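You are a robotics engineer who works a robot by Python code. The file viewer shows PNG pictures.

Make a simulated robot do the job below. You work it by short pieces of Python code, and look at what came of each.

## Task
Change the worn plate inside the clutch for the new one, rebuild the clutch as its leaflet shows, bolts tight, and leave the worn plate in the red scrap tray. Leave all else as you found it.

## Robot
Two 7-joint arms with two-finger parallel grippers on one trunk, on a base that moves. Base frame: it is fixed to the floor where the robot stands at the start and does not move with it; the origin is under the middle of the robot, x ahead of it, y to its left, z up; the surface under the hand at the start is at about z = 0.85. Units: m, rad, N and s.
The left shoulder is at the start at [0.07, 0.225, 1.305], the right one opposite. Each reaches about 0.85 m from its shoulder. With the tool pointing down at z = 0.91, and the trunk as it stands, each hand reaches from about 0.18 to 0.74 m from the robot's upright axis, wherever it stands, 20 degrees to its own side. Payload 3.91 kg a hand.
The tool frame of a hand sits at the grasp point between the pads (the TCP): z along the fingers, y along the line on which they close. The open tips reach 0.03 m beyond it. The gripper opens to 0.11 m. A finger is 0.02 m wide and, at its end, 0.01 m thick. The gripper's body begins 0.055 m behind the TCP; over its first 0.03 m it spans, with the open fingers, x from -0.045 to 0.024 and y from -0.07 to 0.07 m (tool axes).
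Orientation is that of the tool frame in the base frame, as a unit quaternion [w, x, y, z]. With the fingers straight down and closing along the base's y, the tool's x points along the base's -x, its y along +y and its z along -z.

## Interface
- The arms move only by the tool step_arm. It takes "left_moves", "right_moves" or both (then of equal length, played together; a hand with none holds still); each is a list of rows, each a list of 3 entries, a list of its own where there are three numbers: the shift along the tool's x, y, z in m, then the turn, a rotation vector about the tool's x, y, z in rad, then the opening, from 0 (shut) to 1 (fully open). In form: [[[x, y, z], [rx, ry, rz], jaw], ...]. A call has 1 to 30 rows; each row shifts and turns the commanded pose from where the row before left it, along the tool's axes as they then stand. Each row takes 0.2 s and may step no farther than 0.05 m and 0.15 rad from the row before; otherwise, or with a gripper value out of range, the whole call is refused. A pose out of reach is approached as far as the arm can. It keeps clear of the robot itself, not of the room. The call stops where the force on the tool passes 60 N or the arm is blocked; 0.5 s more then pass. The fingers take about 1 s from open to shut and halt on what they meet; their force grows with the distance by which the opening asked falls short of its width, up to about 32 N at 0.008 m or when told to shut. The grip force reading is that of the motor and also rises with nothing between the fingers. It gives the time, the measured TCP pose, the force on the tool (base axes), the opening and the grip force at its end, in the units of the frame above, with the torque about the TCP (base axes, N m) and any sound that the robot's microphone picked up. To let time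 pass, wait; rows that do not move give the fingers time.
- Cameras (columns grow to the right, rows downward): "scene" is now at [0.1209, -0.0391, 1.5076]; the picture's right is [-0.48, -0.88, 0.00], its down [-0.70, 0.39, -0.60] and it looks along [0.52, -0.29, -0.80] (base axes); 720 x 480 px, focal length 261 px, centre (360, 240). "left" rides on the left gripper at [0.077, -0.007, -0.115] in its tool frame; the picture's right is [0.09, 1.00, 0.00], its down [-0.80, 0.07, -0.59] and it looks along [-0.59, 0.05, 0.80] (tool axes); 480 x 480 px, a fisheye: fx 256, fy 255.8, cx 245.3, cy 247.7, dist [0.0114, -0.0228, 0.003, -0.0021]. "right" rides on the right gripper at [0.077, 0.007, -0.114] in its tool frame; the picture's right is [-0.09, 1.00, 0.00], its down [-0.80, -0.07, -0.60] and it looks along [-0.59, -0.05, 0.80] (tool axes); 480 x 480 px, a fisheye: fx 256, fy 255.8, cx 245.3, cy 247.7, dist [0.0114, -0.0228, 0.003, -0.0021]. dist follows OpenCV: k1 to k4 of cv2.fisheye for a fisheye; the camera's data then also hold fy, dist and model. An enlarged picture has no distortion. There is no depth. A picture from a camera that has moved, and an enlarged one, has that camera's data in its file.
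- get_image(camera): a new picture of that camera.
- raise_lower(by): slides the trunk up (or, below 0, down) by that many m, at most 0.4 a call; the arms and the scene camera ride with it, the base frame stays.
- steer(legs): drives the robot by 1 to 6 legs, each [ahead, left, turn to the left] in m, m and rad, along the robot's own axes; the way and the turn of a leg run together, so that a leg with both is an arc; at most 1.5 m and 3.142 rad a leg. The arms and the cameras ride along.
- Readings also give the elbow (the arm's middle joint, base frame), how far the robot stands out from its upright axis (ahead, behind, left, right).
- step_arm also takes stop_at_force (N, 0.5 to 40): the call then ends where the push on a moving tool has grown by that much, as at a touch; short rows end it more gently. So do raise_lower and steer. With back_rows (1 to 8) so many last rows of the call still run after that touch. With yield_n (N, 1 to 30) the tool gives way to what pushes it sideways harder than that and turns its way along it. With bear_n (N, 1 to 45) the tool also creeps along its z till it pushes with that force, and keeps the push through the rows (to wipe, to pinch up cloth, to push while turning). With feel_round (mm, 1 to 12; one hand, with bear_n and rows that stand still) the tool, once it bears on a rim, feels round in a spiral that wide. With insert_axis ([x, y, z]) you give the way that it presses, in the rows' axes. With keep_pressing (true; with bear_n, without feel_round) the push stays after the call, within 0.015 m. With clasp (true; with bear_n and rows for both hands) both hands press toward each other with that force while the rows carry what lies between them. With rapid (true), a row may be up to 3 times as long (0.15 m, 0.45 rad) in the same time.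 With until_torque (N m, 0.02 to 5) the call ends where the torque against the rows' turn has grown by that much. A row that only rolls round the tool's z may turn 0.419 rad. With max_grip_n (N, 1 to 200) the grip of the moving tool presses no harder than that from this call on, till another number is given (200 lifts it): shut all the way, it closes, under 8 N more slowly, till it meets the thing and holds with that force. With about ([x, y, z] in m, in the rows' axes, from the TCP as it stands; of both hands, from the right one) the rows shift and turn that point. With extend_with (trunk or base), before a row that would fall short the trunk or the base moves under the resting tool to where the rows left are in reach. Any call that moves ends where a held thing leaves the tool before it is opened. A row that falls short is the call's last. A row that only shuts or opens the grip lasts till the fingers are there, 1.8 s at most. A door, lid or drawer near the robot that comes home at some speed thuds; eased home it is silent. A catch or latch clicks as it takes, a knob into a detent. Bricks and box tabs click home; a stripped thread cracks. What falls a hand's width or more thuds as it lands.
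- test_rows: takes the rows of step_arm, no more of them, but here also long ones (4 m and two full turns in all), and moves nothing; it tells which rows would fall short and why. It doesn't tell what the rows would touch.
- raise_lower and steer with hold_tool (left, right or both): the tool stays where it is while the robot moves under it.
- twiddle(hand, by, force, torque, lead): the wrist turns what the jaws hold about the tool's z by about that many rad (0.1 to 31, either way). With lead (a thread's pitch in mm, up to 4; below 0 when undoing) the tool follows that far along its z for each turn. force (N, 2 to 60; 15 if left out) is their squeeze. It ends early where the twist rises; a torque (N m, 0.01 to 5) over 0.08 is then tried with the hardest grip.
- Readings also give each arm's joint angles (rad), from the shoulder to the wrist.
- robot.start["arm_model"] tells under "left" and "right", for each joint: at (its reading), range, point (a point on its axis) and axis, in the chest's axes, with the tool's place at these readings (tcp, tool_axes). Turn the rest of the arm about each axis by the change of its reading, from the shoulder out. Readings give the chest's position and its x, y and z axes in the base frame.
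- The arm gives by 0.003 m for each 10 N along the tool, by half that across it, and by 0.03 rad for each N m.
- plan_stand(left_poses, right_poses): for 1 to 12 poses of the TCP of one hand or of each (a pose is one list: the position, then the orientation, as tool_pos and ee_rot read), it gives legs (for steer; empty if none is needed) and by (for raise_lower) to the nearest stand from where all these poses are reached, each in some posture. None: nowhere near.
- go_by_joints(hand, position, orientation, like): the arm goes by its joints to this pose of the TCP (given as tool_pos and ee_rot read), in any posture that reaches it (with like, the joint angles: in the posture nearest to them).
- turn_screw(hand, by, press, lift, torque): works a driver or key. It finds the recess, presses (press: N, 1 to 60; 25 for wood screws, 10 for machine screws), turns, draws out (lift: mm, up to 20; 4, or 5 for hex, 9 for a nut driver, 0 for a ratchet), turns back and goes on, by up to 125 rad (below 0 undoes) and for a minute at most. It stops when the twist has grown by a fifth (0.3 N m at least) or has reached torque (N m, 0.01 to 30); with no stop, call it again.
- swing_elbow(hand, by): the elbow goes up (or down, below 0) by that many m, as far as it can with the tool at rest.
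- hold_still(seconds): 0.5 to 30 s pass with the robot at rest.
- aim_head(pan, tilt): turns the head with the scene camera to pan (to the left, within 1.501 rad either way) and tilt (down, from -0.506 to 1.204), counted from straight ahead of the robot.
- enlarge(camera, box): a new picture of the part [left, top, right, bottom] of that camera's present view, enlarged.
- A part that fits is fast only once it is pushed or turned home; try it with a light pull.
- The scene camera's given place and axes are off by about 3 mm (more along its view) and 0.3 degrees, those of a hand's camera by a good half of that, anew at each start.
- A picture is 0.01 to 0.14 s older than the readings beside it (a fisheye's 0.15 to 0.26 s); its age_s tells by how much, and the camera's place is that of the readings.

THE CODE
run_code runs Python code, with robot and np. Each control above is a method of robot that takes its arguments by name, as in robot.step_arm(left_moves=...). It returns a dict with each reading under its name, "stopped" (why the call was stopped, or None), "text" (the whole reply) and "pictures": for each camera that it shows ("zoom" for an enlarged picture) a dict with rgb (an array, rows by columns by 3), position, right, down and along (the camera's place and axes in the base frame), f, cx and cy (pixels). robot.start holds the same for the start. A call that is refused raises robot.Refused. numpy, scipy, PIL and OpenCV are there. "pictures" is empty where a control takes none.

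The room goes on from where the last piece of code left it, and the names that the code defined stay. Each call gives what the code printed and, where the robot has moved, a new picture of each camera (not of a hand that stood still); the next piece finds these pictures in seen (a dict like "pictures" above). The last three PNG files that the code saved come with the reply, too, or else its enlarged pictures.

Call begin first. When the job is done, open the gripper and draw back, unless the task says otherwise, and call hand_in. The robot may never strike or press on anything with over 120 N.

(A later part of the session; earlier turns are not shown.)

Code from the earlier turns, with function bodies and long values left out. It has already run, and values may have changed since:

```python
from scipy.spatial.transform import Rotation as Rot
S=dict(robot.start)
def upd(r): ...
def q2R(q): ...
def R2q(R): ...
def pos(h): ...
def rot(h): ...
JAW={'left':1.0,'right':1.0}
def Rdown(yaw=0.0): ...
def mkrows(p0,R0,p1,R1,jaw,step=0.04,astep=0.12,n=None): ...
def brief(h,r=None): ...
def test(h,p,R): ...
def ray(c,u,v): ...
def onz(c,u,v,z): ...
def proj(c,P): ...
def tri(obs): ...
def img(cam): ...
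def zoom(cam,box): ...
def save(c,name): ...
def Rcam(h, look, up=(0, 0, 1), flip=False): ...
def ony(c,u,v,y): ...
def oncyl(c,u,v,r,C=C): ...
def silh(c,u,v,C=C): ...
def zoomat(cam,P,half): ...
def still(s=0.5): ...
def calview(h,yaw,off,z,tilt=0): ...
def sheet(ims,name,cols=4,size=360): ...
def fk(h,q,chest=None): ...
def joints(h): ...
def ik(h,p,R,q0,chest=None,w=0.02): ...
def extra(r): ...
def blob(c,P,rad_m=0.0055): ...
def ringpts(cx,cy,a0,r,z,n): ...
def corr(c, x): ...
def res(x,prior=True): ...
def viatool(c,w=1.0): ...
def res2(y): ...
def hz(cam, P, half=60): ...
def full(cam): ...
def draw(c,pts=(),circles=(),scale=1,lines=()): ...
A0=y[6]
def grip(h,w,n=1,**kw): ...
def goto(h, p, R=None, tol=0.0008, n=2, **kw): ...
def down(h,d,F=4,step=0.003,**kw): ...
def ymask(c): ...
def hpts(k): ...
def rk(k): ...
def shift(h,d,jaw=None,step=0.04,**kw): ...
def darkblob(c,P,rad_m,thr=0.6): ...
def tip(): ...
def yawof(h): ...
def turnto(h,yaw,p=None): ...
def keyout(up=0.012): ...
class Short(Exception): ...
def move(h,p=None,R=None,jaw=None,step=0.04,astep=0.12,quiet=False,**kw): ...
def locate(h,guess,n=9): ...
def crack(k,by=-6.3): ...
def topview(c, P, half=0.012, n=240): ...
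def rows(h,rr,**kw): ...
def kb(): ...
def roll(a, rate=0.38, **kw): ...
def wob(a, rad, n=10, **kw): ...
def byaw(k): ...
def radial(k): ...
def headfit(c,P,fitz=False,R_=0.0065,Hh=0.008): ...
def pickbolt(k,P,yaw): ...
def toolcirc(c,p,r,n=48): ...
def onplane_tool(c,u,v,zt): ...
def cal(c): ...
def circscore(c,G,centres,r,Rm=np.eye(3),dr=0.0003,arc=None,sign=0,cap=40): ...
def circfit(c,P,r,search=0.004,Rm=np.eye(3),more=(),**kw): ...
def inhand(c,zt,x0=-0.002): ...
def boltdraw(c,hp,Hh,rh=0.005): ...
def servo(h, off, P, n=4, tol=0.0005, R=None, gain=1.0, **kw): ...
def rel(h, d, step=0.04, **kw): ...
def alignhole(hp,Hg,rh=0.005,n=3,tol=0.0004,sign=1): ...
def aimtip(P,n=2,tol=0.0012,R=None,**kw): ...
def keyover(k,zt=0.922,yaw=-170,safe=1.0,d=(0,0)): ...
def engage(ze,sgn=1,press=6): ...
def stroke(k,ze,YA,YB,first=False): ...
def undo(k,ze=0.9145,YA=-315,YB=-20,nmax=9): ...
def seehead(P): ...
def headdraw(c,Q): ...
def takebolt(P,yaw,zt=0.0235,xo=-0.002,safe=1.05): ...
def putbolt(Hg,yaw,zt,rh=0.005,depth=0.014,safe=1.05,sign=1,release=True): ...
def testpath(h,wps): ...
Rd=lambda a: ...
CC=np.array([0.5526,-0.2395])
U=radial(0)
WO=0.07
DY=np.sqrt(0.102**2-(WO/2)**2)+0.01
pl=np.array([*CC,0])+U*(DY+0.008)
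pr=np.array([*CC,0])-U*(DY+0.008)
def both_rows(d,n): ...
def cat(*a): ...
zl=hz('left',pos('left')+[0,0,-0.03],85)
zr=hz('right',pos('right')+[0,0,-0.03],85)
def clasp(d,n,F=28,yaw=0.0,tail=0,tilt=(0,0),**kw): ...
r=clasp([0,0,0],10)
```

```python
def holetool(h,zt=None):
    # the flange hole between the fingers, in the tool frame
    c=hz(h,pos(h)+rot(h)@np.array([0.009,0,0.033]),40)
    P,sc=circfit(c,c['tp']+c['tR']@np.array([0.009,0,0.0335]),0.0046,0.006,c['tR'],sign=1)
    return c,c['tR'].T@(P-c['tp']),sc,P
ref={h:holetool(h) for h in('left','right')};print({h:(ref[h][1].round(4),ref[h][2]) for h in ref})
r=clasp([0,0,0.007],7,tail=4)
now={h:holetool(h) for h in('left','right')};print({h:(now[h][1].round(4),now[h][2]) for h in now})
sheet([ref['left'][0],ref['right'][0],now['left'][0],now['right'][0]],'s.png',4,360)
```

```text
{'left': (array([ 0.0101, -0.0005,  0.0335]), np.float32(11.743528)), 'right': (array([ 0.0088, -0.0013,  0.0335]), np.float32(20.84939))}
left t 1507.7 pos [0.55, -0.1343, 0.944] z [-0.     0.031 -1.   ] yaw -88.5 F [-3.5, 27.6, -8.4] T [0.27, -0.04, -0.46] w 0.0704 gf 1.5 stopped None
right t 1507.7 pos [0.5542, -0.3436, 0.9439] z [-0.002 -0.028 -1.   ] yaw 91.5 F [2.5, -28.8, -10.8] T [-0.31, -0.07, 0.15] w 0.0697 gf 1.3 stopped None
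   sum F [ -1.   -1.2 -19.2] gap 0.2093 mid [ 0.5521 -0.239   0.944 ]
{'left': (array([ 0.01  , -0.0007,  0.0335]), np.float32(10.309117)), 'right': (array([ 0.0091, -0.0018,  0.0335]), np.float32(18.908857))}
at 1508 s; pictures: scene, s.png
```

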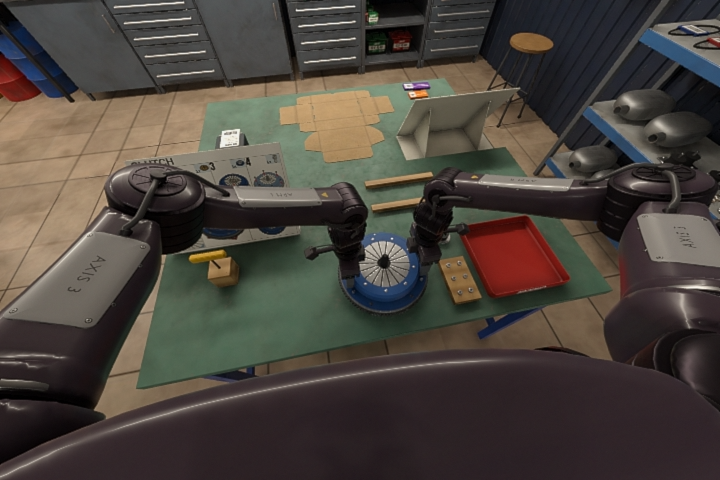

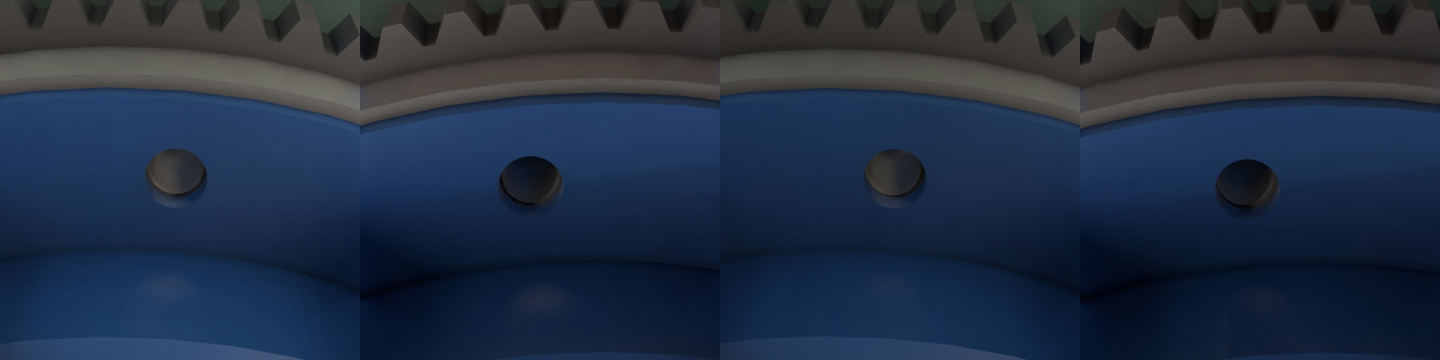

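```python
r=clasp([0,0,0],6,F=40)
r=clasp([0,0,0.007],7,F=40,tail=4)
now={h:holetool(h) for h in('left','right')};print({h:(now[h][1].round(4),now[h][2]) for h in now})
sheet([ref['left'][0],ref['right'][0],now['left'][0],now['right'][0]],'s.png',4,360)
```

```text
left t 1509.1 pos [0.5495, -0.1359, 0.9448] z [ 0.001  0.041 -0.999] yaw -88.5 F [-6.7, 39.5, -3.9] T [0.27, -0.36, -0.6] w 0.0704 gf 1.6 stopped None
right t 1509.1 pos [0.5541, -0.3434, 0.944] z [-0.005 -0.034 -0.999] yaw 91.5 F [2.8, -39.1, -9.2] T [-0.34, -0.33, 0.25] w 0.0697 gf 1.5 stopped None
   sum F [ -3.9   0.4 -13.1] gap 0.2076 mid [ 0.5518 -0.2396  0.9444]
left t 1511.5 pos [0.5521, -0.1338, 0.9481] z [ 0.001  0.047 -0.999] yaw -88.6 F [-2.5, 39.6, -13.6] T [0.36, -0.11, -0.62] w 0.0709 gf 2.4 stopped None
right t 1511.5 pos [0.5542, -0.3432, 0.949] z [-0.004 -0.038 -0.999] yaw 91.3 F [5.5, -40.0, -13.2] T [-0.48, -0.04, 0.27] w 0.0696 gf 1.0 stopped None
   sum F [  3.   -0.4 -26.8] gap 0.2094 mid [ 0.5532 -0.2385  0.9486]
{'left': (array([ 0.0099, -0.0015,  0.0335]), np.float32(12.704283)), 'right': (array([ 0.0094, -0.0015,  0.0335]), np.float32(20.406483))}
at 1512 s; pictures: scene, right, left, s.png
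```

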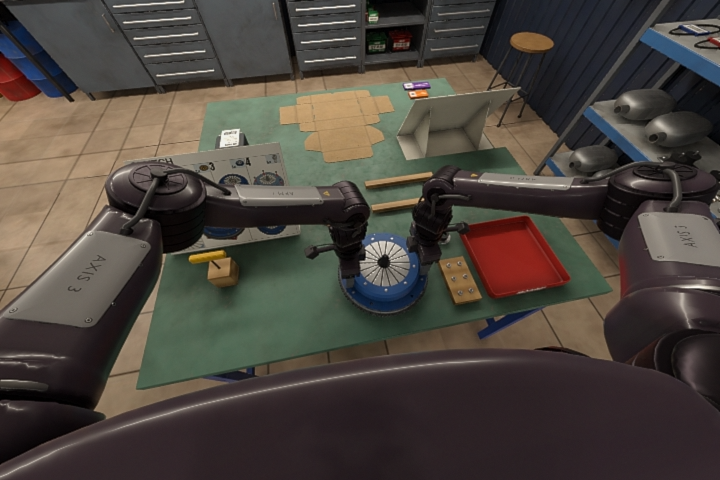

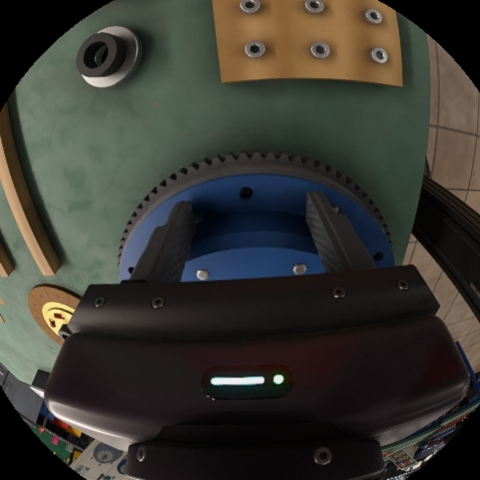

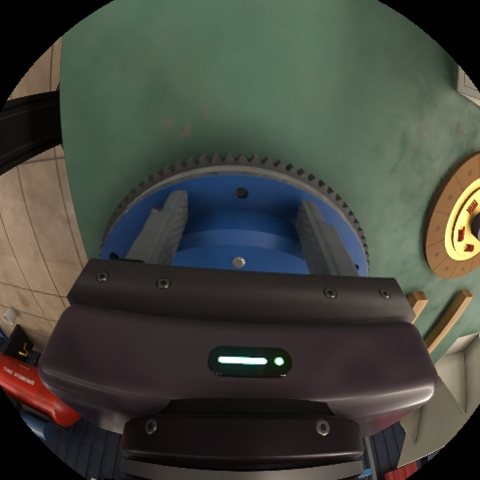

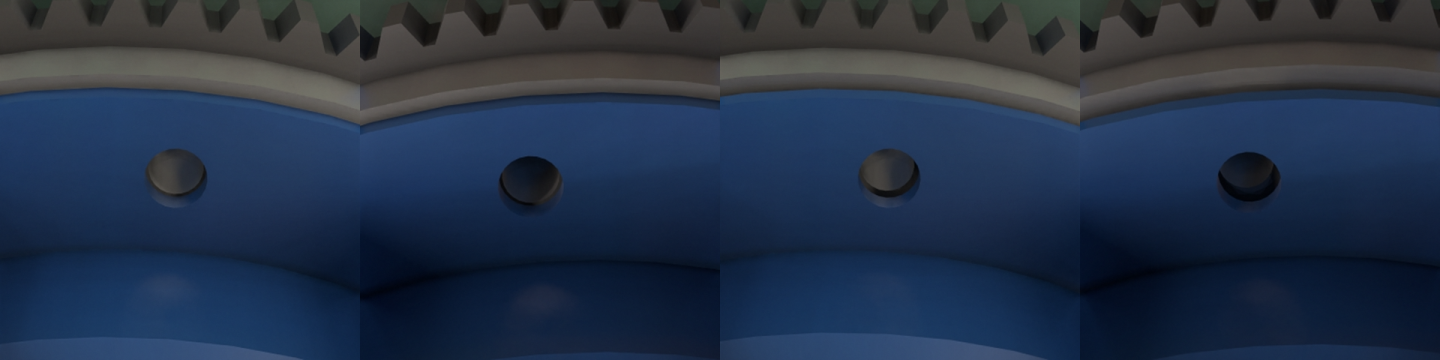

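```python
r=clasp([0,0,0.015],10,F=40,tail=3)
now={h:holetool(h) for h in('left','right')};print({h:(now[h][1].round(4),now[h][2]) for h in now})
still(4);brief('left');brief('right')
now2={h:holetool(h) for h in('left','right')};print({h:(now2[h][1].round(4),now2[h][2]) for h in now})
sheet([now['left'][0],now['right'][0],now2['left'][0],now2['right'][0]],'s.png',4,360)
```

```text
left t 1514.3 pos [0.5532, -0.1357, 0.9626] z [ 0.001  0.052 -0.999] yaw -88.6 F [-0.5, 39.1, -13.7] T [0.51, -0.22, -0.69] w 0.0702 gf 0.8 stopped None
right t 1514.3 pos [0.5557, -0.3444, 0.9636] z [-0.008 -0.042 -0.999] yaw 91.0 F [5.8, -39.7, -14.1] T [-0.6, 0.0, 0.01] w 0.0696 gf 1.0 stopped None
   sum F [  5.3  -0.6 -27.8] gap 0.2087 mid [ 0.5544 -0.24    0.9631]
{'left': (array([ 0.013 , -0.0036,  0.0335]), np.float32(13.194547)), 'right': (array([ 0.0112, -0.0014,  0.0335]), np.float32(18.297197))}
left t 1518.3 pos [0.5532, -0.1357, 0.9626] z [ 0.004  0.052 -0.999] yaw -88.6 F [-0.4, 39.2, -14.4] T [0.49, -0.19, -0.71] w 0.0702 gf 1.5 stopped None
right t 1518.3 pos [0.5557, -0.3444, 0.9636] z [-0.008 -0.042 -0.999] yaw 91.0 F [5.7, -40.2, -14.6] T [-0.65, 0.01, 0.03] w 0.0696 gf 1.1 stopped None
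{'left': (array([ 0.013 , -0.0037,  0.0335]), np.float32(13.055071)), 'right': (array([ 0.0112, -0.0014,  0.0335]), np.float32(18.357473))}
at 1518 s; pictures: scene, right, left, s.png
```

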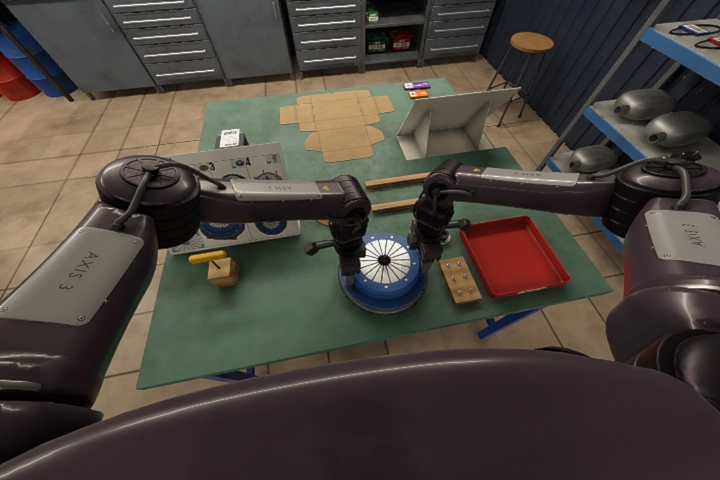

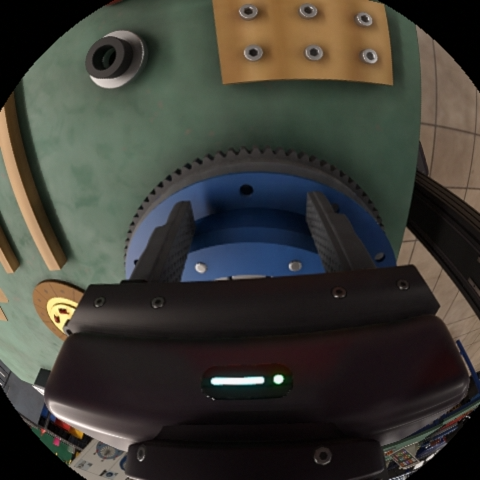

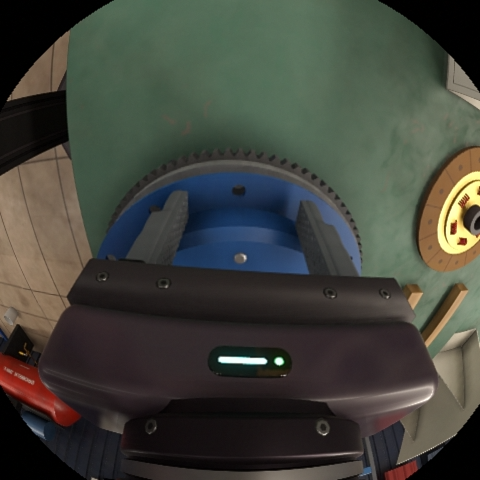

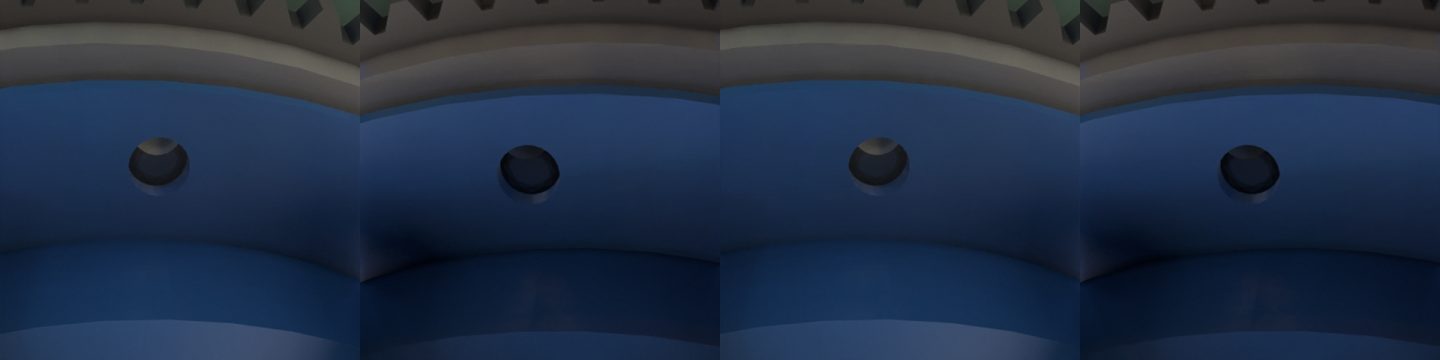

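```python
zc=hz('scene',[0.552,-0.24,0.945],55)
save(draw(zc,list(ringpts(*CC,A0,0.0847,0.96,9)),[],2),'s.png')
zl=hz('left',pos('left')+[0,0,-0.03],140);zr=hz('right',pos('right')+[0,0,-0.03],140)
sheet([zl,zr],'s2.png',2,720)
```

```text
at 1518 s; pictures: s.png, s2.png
```

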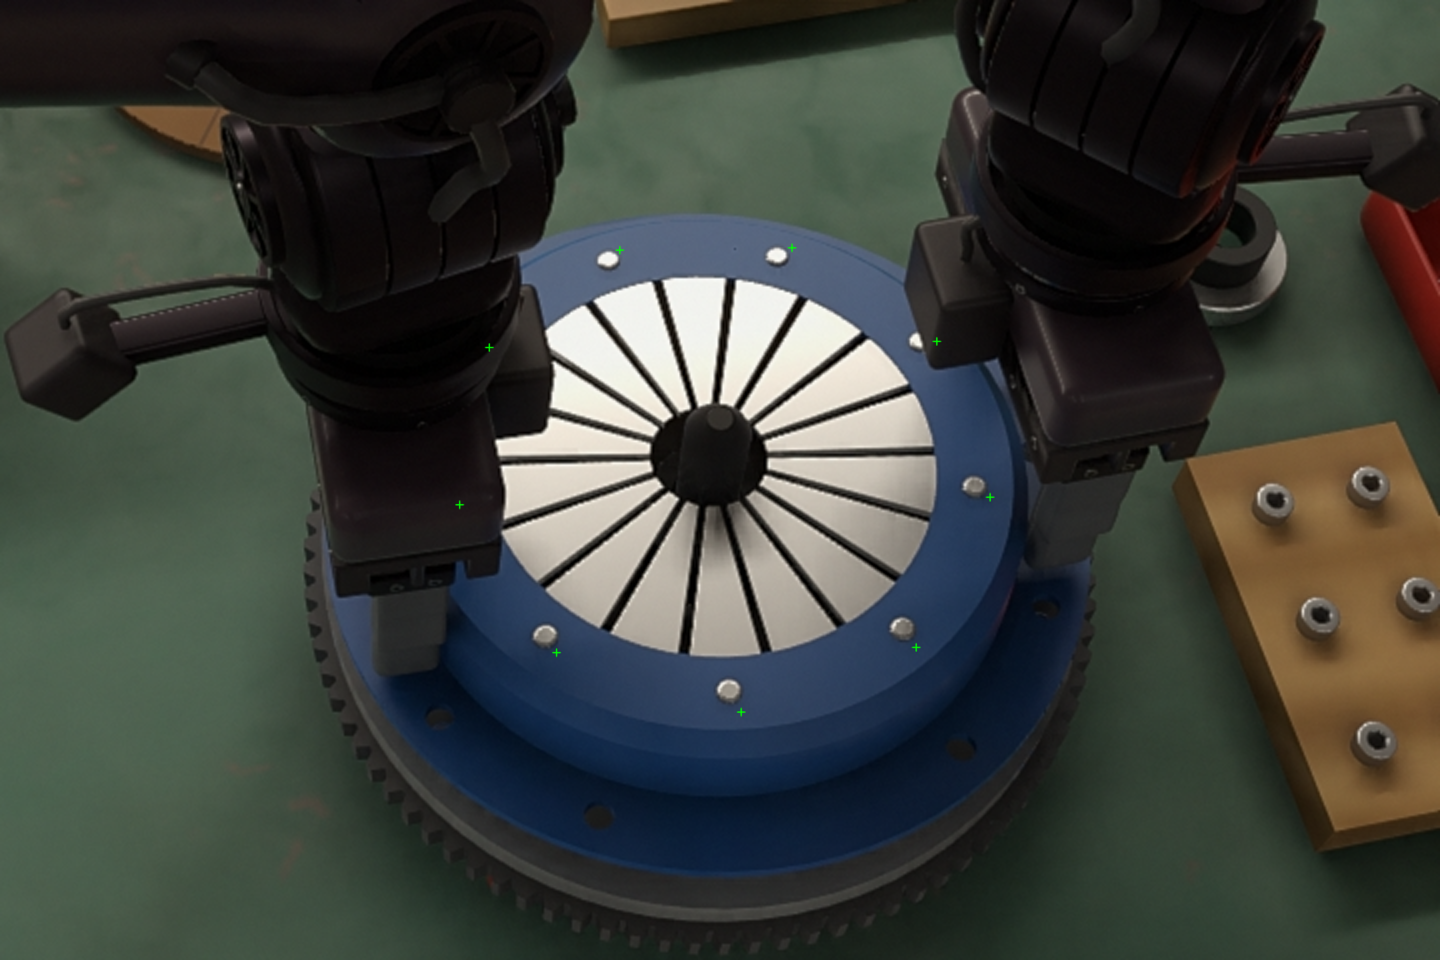

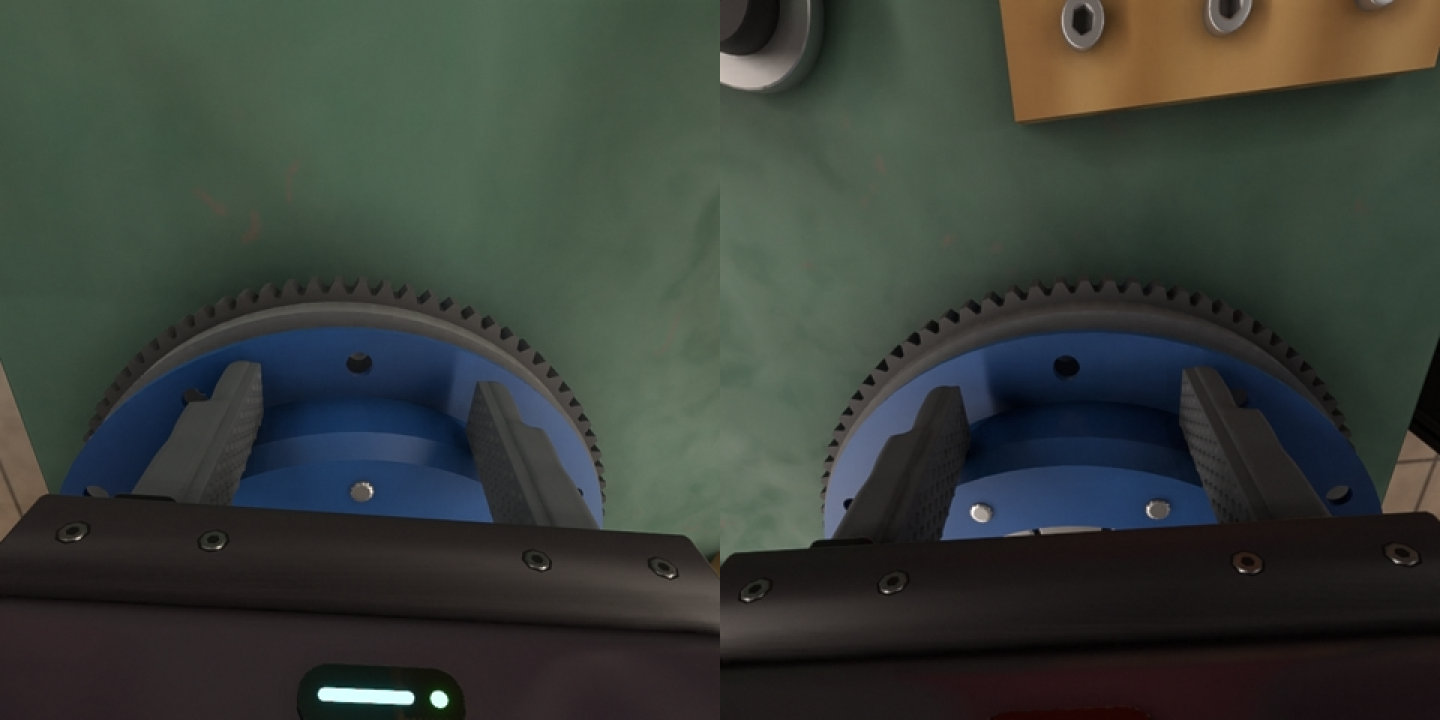

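```python
for i in range(3):
    r=clasp([-0.0005,0,-0.006],6,F=40,tail=2)
    if S['left_force'][2]+S['right_force'][2]>-8: break
zc=hz('scene',[0.552,-0.24,0.945],55)
```

```text
left t 1520.1 pos [0.5515, -0.1358, 0.9574] z [ 0.008  0.051 -0.999] yaw -88.4 F [-3.2, 39.7, -11.8] T [0.53, -0.34, -0.53] w 0.0709 gf 2.7 stopped None
right t 1520.1 pos [0.5547, -0.3443, 0.9595] z [ 0.    -0.045 -0.999] yaw 90.9 F [3.9, -40.2, -12.1] T [-0.65, -0.22, 0.03] w 0.0704 gf 3.7 stopped None
   sum F [  0.7  -0.5 -23.9] gap 0.2085 mid [ 0.5531 -0.24    0.9584]
left t 1521.9 pos [0.55, -0.1359, 0.9511] z [ 0.008  0.054 -0.999] yaw -88.2 F [-4.7, 39.1, -8.7] T [0.64, -0.44, -0.4] w 0.071 gf 3.2 stopped None
right t 1521.9 pos [0.5524, -0.3433, 0.954] z [-0.001 -0.047 -0.999] yaw 90.8 F [1.6, -41.9, -8.2] T [-0.71, -0.31, -0.07] w 0.0704 gf 3.4 stopped None
   sum F [ -3.1  -2.8 -16.9] gap 0.2074 mid [ 0.5512 -0.2396  0.9526]
left t 1523.7 pos [0.55, -0.1358, 0.9511] z [ 0.008  0.051 -0.999] yaw -88.2 F [-1.4, 39.5, 1.1] T [0.52, -0.16, -0.48] w 0.071 gf 2.3 stopped None
right t 1523.7 pos [0.5524, -0.3434, 0.9539] z [ 0.    -0.045 -0.999] yaw 90.8 F [0.9, -38.7, 3.6] T [-0.58, -0.06, -0.01] w 0.0704 gf 3.2 stopped None
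   sum F [-0.5  0.8  4.7] gap 0.2076 mid [ 0.5512 -0.2396  0.9525]
at 1524 s; pictures: scene, right, left, 1068_zoom.png
```

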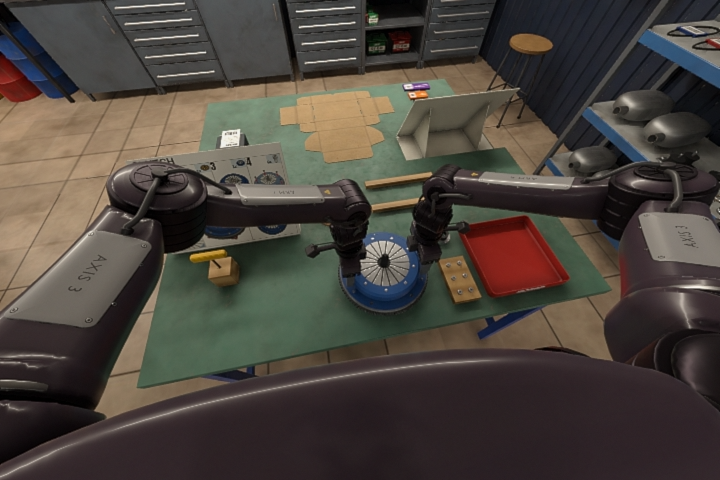

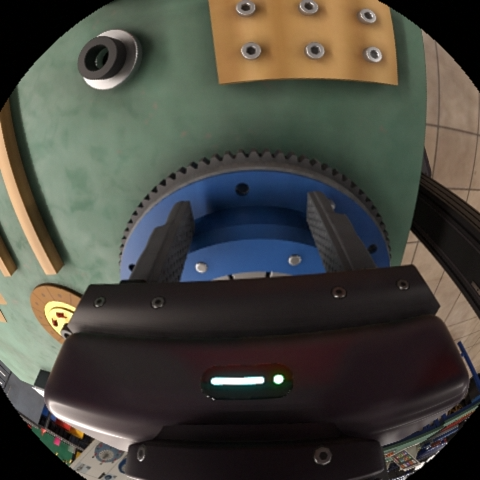

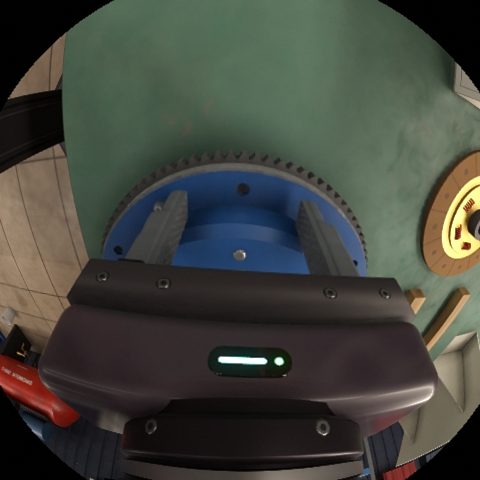

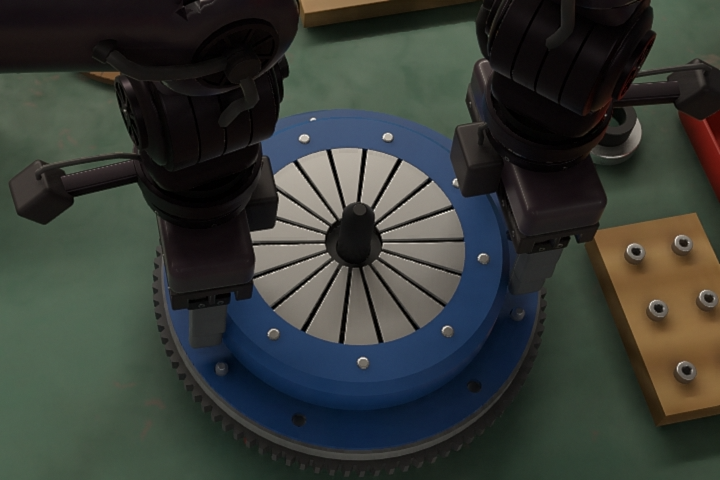

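```python
def two(dl,dr,n,**kw):
    kwargs={h+'_moves':[[[float(v) for v in rot(h).T@np.array(d,float)/n],[0,0,0],JAW[h]]]*n for h,d in(('left',dl),('right',dr))}
    r=upd(robot.step_arm(**kwargs,**kw));extra(r);return r
r=clasp([0,0,0],6,F=5)
two(U*0.014,-U*0.014,5);brief('left');brief('right')
two([0,0,0.05],[0,0,0.05],3)
AX=np.radians(72);V=np.array([np.cos(AX),np.sin(AX),0]);TT=np.array([-np.sin(AX),np.cos(AX),0])
WO=0.100;DY=np.sqrt(0.102**2-(WO/2)**2)+0.01
def clasppose(h,Cc,ztip,gap=0.0,ax=AX,pre=0.055):
    a=ax if h=='left' else ax+np.pi;v=np.array([np.cos(a),np.sin(a),0])
    R=Rdown(a-np.pi)@Rot.from_euler('y',-pre).as_matrix()   # tips lean inward (tool -x)
    tipc=np.array([Cc[0],Cc[1],ztip])+v*(DY+gap)
    return tipc-R@np.array([0,0,0.03]),R
JAW['left']=JAW['right']=WO/0.11
for h in('right','left'):
    p,R=clasppose(h,CC,0.965,0.008);print(R[:,2]);move(h,p,R)
for h in('left','right'):
    p,R=clasppose(h,CC,0.93,0.008);move(h,p,R,step=0.005,stop_at_force=4)
zl=hz('left',pos('left')+[0,0,-0.03],120);zr=hz('right',pos('right')+[0,0,-0.03],120)
sheet([zl,zr],'s.png',2,640)
```

```text
left t 1525.1 pos [0.5487, -0.1349, 0.9531] z [ 0.003  0.006 -1.   ] yaw -87.7 F [1.0, 5.4, -2.2] T [0.11, -0.03, -0.02] w 0.0703 gf 0.6 stopped None
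right t 1525.1 pos [0.5536, -0.3437, 0.9527] z [ 0.    -0.003 -1.   ] yaw 91.1 F [1.1, -4.8, -1.8] T [-0.1, 0.06, -0.17] w 0.0694 gf 0.1 stopped None
   sum F [ 2.1  0.6 -4. ] gap 0.2089 mid [ 0.5512 -0.2393  0.9529]
left t 1526.6 pos [0.5479, -0.1223, 0.954] z [ 0.001 -0.001 -1.   ] yaw -87.9 F [-0.3, -0.8, -0.5] T [-0.01, 0.0, -0.01] w 0.0701 gf 0.0 stopped None
right t 1526.6 pos [0.5533, -0.3563, 0.9538] z [ 0.001  0.004 -1.   ] yaw 91.6 F [-0.8, -0.6, -0.1] T [0.01, 0.04, 0.01] w 0.0693 gf 0.1 stopped None
[ 0.01698737  0.05228174 -0.99848788]
right t 1528.6 pos [0.5207, -0.3421, 0.9956] z [ 0.015  0.051 -0.999] yaw 72.0 F [1.0, -0.1, -0.3] T [0.03, -0.01, 0.01] w 0.1005 gf 0.0 stopped None
[-0.01698737 -0.05228174 -0.99848788]
left t 1529.6 pos [0.5854, -0.1378, 0.9952] z [-0.018 -0.047 -0.999] yaw -108.4 F [0.2, -0.3, -0.3] T [-0.01, -0.03, -0.02] w 0.1 gf 0.0 stopped None
left t 1531.7 pos [0.5858, -0.1341, 0.9593] z [-0.013 -0.057 -0.998] yaw -107.7 F [0.5, 0.5, 0.1] T [0.03, 0.02, 0.01] w 0.1 gf 0.1 stopped None
right t 1533.5 pos [0.519, -0.3448, 0.9611] z [ 0.015  0.051 -0.999] yaw 72.1 F [-0.6, -1.1, 0.2] T [0.0, 0.03, -0.01] w 0.1005 gf 0.0 stopped None
at 1534 s; pictures: scene, right, left, s.png
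```

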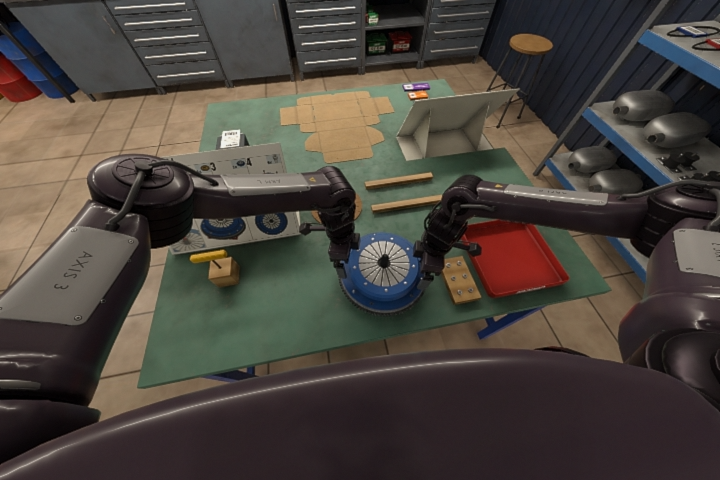

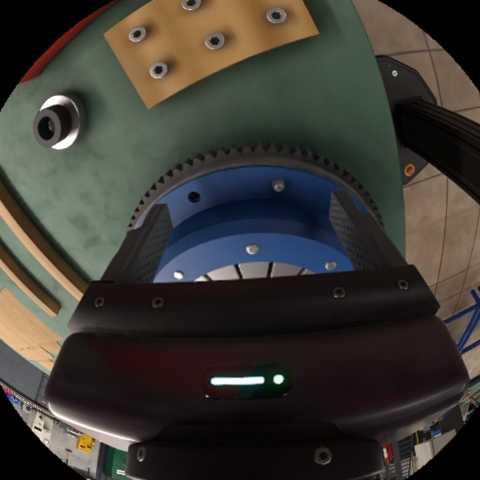

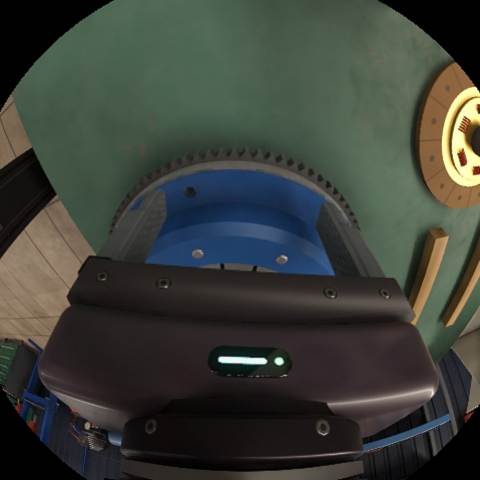

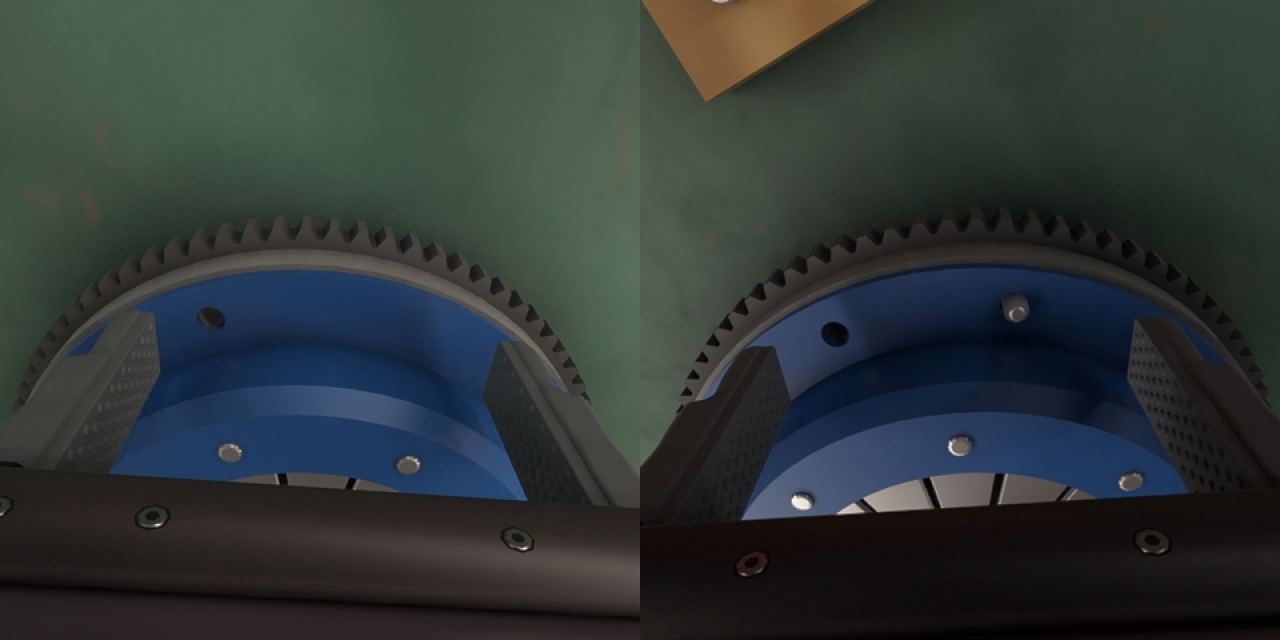

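```python
print(robot.test_rows(**cat(both_rows([0,0,0.09],2),both_rows([-0.04,0.285,0],8),both_rows([0,0,-0.165],5)))['text'])
for h in('left','right'):
    r=rel(h,[0,0,-0.024],step=0.0015,stop_at_force=3);brief(h)
    rel(h,[0,0,0.003])
for h,s_ in(('left',-1),('right',1)):
    r=rel(h,V*s_*0.014,step=0.001,stop_at_force=3);brief(h)
def tf(h): 
    R=rot(h);return R.T@np.array(S[h+'_force']),R.T@np.array(S[h+'_ft_torque'])
def show():
    for h in('left','right'):
        f,t=tf(h);print('   ',h,'Ftool',f.round(1),'Ttool',t.round(2),'w',S[h+'_gripper_width'],'gf',S[h+'_finger_force'],'pos',S[h+'_tool_pos'],'z',rot(h)[:,2].round(3))
    print('    sumF',(np.array(S['left_force'])+S['right_force']).round(1),'t',S['time'])
def relax(F,g=0.7,n=4):
    kwargs={}
    for h in('left','right'):
        f,t=tf(h)
        kwargs[h+'_moves']=[[[0,float(np.clip(f[1]*0.00018*g,-0.002,0.002)/2),0],[0,0,float(np.clip(t[2]*0.03*g,-0.02,0.02)/2)],JAW[h]]]*2+[[[0,0,0],[0,0,0],JAW[h]]]*n
    r=upd(robot.step_arm(**kwargs,bear_n=F,clasp=True));extra(r);show()
r=clasp([0,0,0],8,F=20);show()
relax(20)
```

```text
every row is in reach
   >> stopped in row 15 (left hand): the force on the tool changed by as much as was asked; the commanded pose now lies on the row's line, as far along as the tool got
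left t 1537.1 pos [0.5855, -0.1354, 0.9406] z [-0.013 -0.054 -0.998] yaw -107.7 F [0.2, 0.3, -0.2] T [0.0, 0.01, 0.02] w 0.1 gf 0.1 stopped stopped in row 15 (left hand): the force on the tool changed by as much as was asked; the commanded pose now lies on the row's line, as far along as the tool got
   >> stopped in row 16 (right hand): the force on the tool changed by as much as was asked; the commanded pose now lies on the row's line, as far along as the tool got
right t 1541.2 pos [0.52, -0.3435, 0.9399] z [ 0.015  0.051 -0.999] yaw 72.1 F [-0.4, 1.2, -0.2] T [0.0, -0.03, 0.01] w 0.1005 gf 0.1 stopped stopped in row 16 (right hand): the force on the tool changed by as much as was asked; the commanded pose now lies on the row's line, as far along as the tool got
   >> stopped in row 14 (left hand): the force on the tool changed by as much as was asked; the commanded pose now lies on the row's line, as far along as the tool got
left t 1545.2 pos [0.5834, -0.1457, 0.9431] z [-0.013 -0.057 -0.998] yaw -107.7 F [0.3, 1.4, 0.1] T [0.02, 0.01, -0.02] w 0.1001 gf 0.6 stopped stopped in row 14 (left hand): the force on the tool changed by as much as was asked; the commanded pose now lies on the row's line, as far along as the tool got
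   >> stopped in row 12 (right hand): the force on the tool changed by as much as was asked; the commanded pose now lies on the row's line, as far along as the tool got
right t 1548.2 pos [0.5231, -0.3339, 0.9423] z [ 0.015  0.051 -0.999] yaw 72.3 F [-0.5, 0.3, -1.1] T [-0.04, 0.02, 0.06] w 0.1006 gf 0.2 stopped stopped in row 12 (right hand): the force on the tool changed by as much as was asked; the commanded pose now lies on the row's line, as far along as the tool got
left t 1549.9 pos [0.5827, -0.1479, 0.9439] z [-0.006 -0.022 -1.   ] yaw -107.8 F [3.7, 18.8, 1.0] T [0.56, -0.12, -0.4] w 0.101 gf 2.7 stopped None
right t 1549.9 pos [0.5218, -0.3326, 0.9422] z [ 0.005  0.021 -1.   ] yaw 72.0 F [-7.4, -19.9, 4.5] T [-0.59, 0.15, 0.07] w 0.1015 gf 2.7 stopped None
   sum F [-3.7 -1.1  5.5] gap 0.1945 mid [ 0.5522 -0.2402  0.943 ]
    left Ftool [19.  -2.2 -1.4] Ttool [0.07 0.57 0.4 ] w 0.101 gf 2.7 pos [0.5827, -0.1479, 0.9439] z [-0.006 -0.022 -1.   ]
    right Ftool [21.1  0.9 -4.9] Ttool [ 0.04  0.61 -0.07] w 0.1015 gf 2.7 pos [0.5218, -0.3326, 0.9422] z [ 0.005  0.021 -1.   ]
    sumF [-3.7 -1.1  5.5] t 1549.9
    left Ftool [18.4 -1.3 -2.6] Ttool [0.17 0.54 0.26] w 0.101 gf 2.8 pos [0.5827, -0.148, 0.9439] z [-0.006 -0.022 -1.   ]
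    right Ftool [20.4  1.1 -5. ] Ttool [ 0.01  0.62 -0.1 ] w 0.1016 gf 2.8 pos [0.5219, -0.3326, 0.9422] z [ 0.005  0.016 -1.   ]
    sumF [-3.  -1.1  6.8] t 1551.3
at 1551 s; pictures: scene, right, left
```

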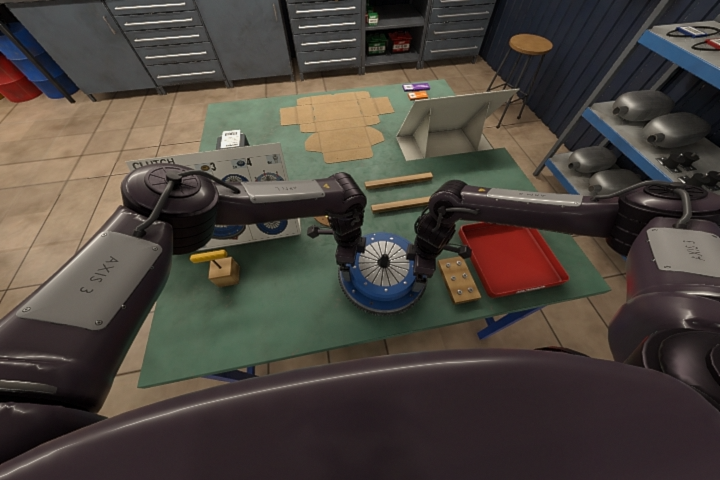

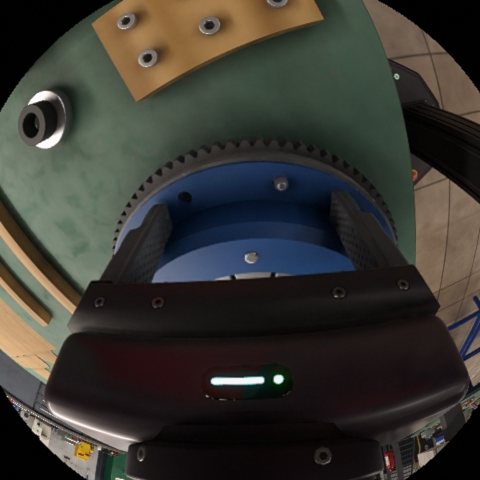

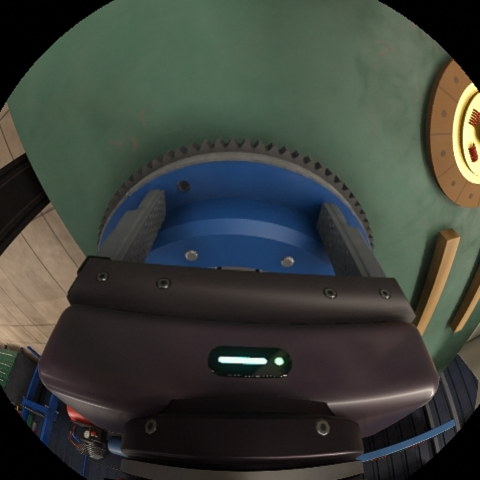

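```python
r=clasp([0,0,0],8,F=42);show()
JAW['left']=JAW['right']=0.0968/0.11
r=clasp([0,0,0],8,F=42);show()
relax(42);relax(42)
```

```text
left t 1553.1 pos [0.5832, -0.1476, 0.9435] z [ 0.001 -0.002 -1.   ] yaw -108.1 F [9.4, 37.2, 5.6] T [0.73, -0.02, -0.62] w 0.1017 gf 4.8 stopped None
right t 1553.1 pos [0.5222, -0.3306, 0.9419] z [ 0.     0.003 -1.   ] yaw 71.8 F [-16.2, -41.8, 9.4] T [-0.55, 0.08, 0.08] w 0.1023 gf 6.4 stopped None
   sum F [-6.8 -4.6 15. ] gap 0.1929 mid [ 0.5527 -0.2391  0.9427]
    left Ftool [38.3 -2.6 -5.6] Ttool [0.21 0.7  0.62] w 0.1017 gf 4.8 pos [0.5832, -0.1476, 0.9435] z [ 0.001 -0.002 -1.   ]
    right Ftool [44.7  2.3 -9.5] Ttool [ 0.1   0.55 -0.08] w 0.1023 gf 6.4 pos [0.5222, -0.3306, 0.9419] z [ 0.     0.003 -1.   ]
    sumF [-6.8 -4.6 15. ] t 1553.1
left t 1559.7 pos [0.5832, -0.1476, 0.9434] z [ 0.001 -0.002 -1.   ] yaw -108.1 F [7.7, 37.4, 5.5] T [0.56, -0.56, -0.39] w 0.1017 gf 15.8 stopped None
right t 1559.7 pos [0.5223, -0.3306, 0.9419] z [ 0.  0. -1.] yaw 71.9 F [-13.3, -41.2, 6.8] T [-0.39, 0.59, 0.07] w 0.1024 gf 18.1 stopped None
   sum F [-5.6 -3.8 12.3] gap 0.1929 mid [ 0.5528 -0.2391  0.9426]
    left Ftool [37.9 -4.3 -5.6] Ttool [-0.36  0.71  0.39] w 0.1017 gf 15.8 pos [0.5832, -0.1476, 0.9434] z [ 0.001 -0.002 -1.   ]
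    right Ftool [43.3 -0.2 -6.8] Ttool [-0.44  0.55 -0.07] w 0.1024 gf 18.1 pos [0.5223, -0.3306, 0.9419] z [ 0.  0. -1.]
    sumF [-5.6 -3.8 12.3] t 1559.7
    left Ftool [39.1 -4.1 -5.7] Ttool [-0.37  0.6   0.17] w 0.1017 gf 15.5 pos [0.5832, -0.1477, 0.9434] z [ 0.003 -0.    -1.   ]
    right Ftool [44.3 -0.8 -6.7] Ttool [-0.46  0.38 -0.11] w 0.1024 gf 19.3 pos [0.5223, -0.3306, 0.9419] z [ 0.  0. -1.]
    sumF [-4.7 -4.  12.4] t 1561.1
    left Ftool [39.6 -0.6 -4. ] Ttool [0.54 0.75 0.24] w 0.1017 gf 15.4 pos [0.5832, -0.1477, 0.9433] z [ 0.003 -0.    -1.   ]
    right Ftool [44.6  1.  -8.8] Ttool [0.37 0.42 0.02] w 0.1024 gf 19.5 pos [0.5223, -0.3306, 0.9419] z [ 0.  0. -1.]
    sumF [-3.1 -4.3 12.8] t 1562.5
at 1563 s; pictures: scene
```

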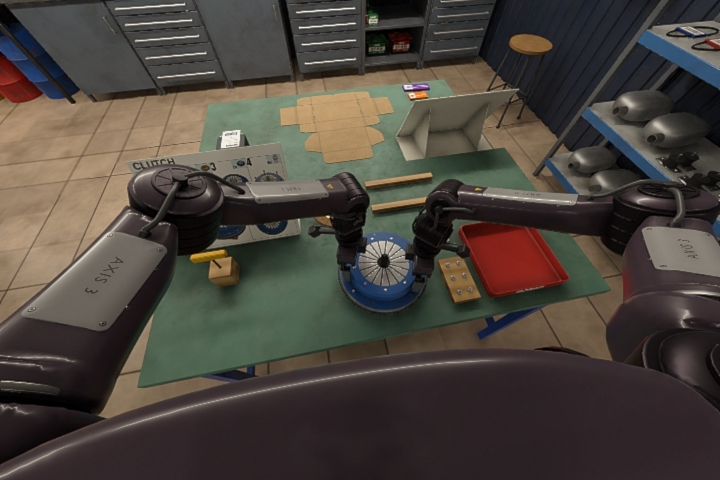

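```python
BOX=[150,140,350,340]
def fixedzoom(h):
    z=zoom(h,BOX);z['cam']=h;z['tp']=pos(h);z['tR']=rot(h);return cal(z)
def pblob(c,uv,rp=16):
    rgb=c['rgb'].astype(float);bl=(rgb[...,2]-rgb[...,0])/(rgb[...,2]+rgb[...,0]+10);yy,xx=np.mgrid[:480,:480];uv=np.array(uv,float)
    for it in range(5):
        rr=np.hypot(xx-uv[0],yy-uv[1]);b=np.median(bl[(rr>rp)&(rr<rp+2)]);w=(bl<0.5*b)&(rr<=rp)
        if w.sum()<5: return uv*np.nan
        uv=np.array([xx[w].mean(),yy[w].mean()])
    return uv+0.5
RIV=ringpts(*CC,A0,0.0847,0.942,9)
def slipref(RIV):
    out={}
    for h in('left','right'):
        c=fixedzoom(h);uv=proj(c,RIV);d=np.linalg.norm(RIV-pos(h),axis=1)
        out[h]=[(k,pblob(c,uv[k])) for k in np.argsort(d)[:3] if 20<uv[k][0]<460 and uv[k][1]<300];out[h+'im']=c
    return out
REF=slipref(RIV);print({h:REF[h] for h in('left','right')})
def slip(savef=True):
    ims=[]
    for h in('left','right'):
        c=fixedzoom(h);ims.append(c);print('    slip px',h,[(pblob(c,uv,20)-uv).round(1) for k,uv in REF[h]])
    if savef: sheet([REF['leftim'],REF['rightim']]+ims,'s.png',2,480)
for i in range(3):
    r=clasp([0,0,0.007],5,F=42,tail=2);slip()
```

```text
{'left': [(np.int64(8), array([318.73020258, 289.84622468])), (np.int64(0), array([109.63309982, 276.58756567]))], 'right': [(np.int64(4), array([239.10591133, 280.46880131]))]}
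left t 1564.1 pos [0.5831, -0.1475, 0.9434] z [ 0.004  0.001 -1.   ] yaw -108.2 F [11.4, 38.6, -10.7] T [0.47, -0.65, -0.19] w 0.1016 gf 15.3 stopped None
right t 1564.1 pos [0.5223, -0.3304, 0.9419] z [-0.    -0.003 -1.   ] yaw 71.8 F [-13.3, -42.1, -10.7] T [-0.33, 0.26, 0.1] w 0.1023 gf 18.9 stopped None
   sum F [ -1.9  -3.5 -21.4] gap 0.1927 mid [ 0.5527 -0.239   0.9426]
    slip px left [array([ 0.1, -0.4]), array([ 0.4, -0.1])]
    slip px right [array([-0.1, -0.1])]
left t 1565.7 pos [0.5832, -0.1484, 0.9483] z [ 0.002  0.004 -1.   ] yaw -108.0 F [14.0, 38.2, -15.2] T [0.68, -0.05, -0.26] w 0.1016 gf 14.7 stopped None
right t 1565.7 pos [0.5225, -0.3295, 0.9467] z [-0.01  0.   -1.  ] yaw 71.9 F [-15.0, -41.1, -13.0] T [-0.44, 0.1, 0.0] w 0.1023 gf 19.1 stopped None
   sum F [ -1.   -2.9 -28.2] gap 0.1910 mid [ 0.5529 -0.239   0.9475]
    slip px left [array([ 0.1, -0.8]), array([ 0.6, -0.4])]
    slip px right [array([-0.1, -0.1])]
left t 1567.3 pos [0.5822, -0.1468, 0.9568] z [ 0.005  0.006 -1.   ] yaw -108.0 F [11.8, 40.6, -15.0] T [0.77, -0.2, -0.22] w 0.1015 gf 14.5 stopped None
right t 1567.3 pos [0.5228, -0.3299, 0.9533] z [-0.01   0.003 -1.   ] yaw 71.9 F [-12.0, -39.6, -13.0] T [-0.43, 0.04, 0.0] w 0.1023 gf 18.8 stopped None
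   sum F [ -0.2   1.  -28. ] gap 0.1925 mid [ 0.5525 -0.2384  0.955 ]
    slip px left [array([ 0.1, -1.1]), array([ 0.8, -0.6])]
    slip px right [array([-0.1, -0.1])]
at 1567 s; pictures: scene, right, left, s.png
```

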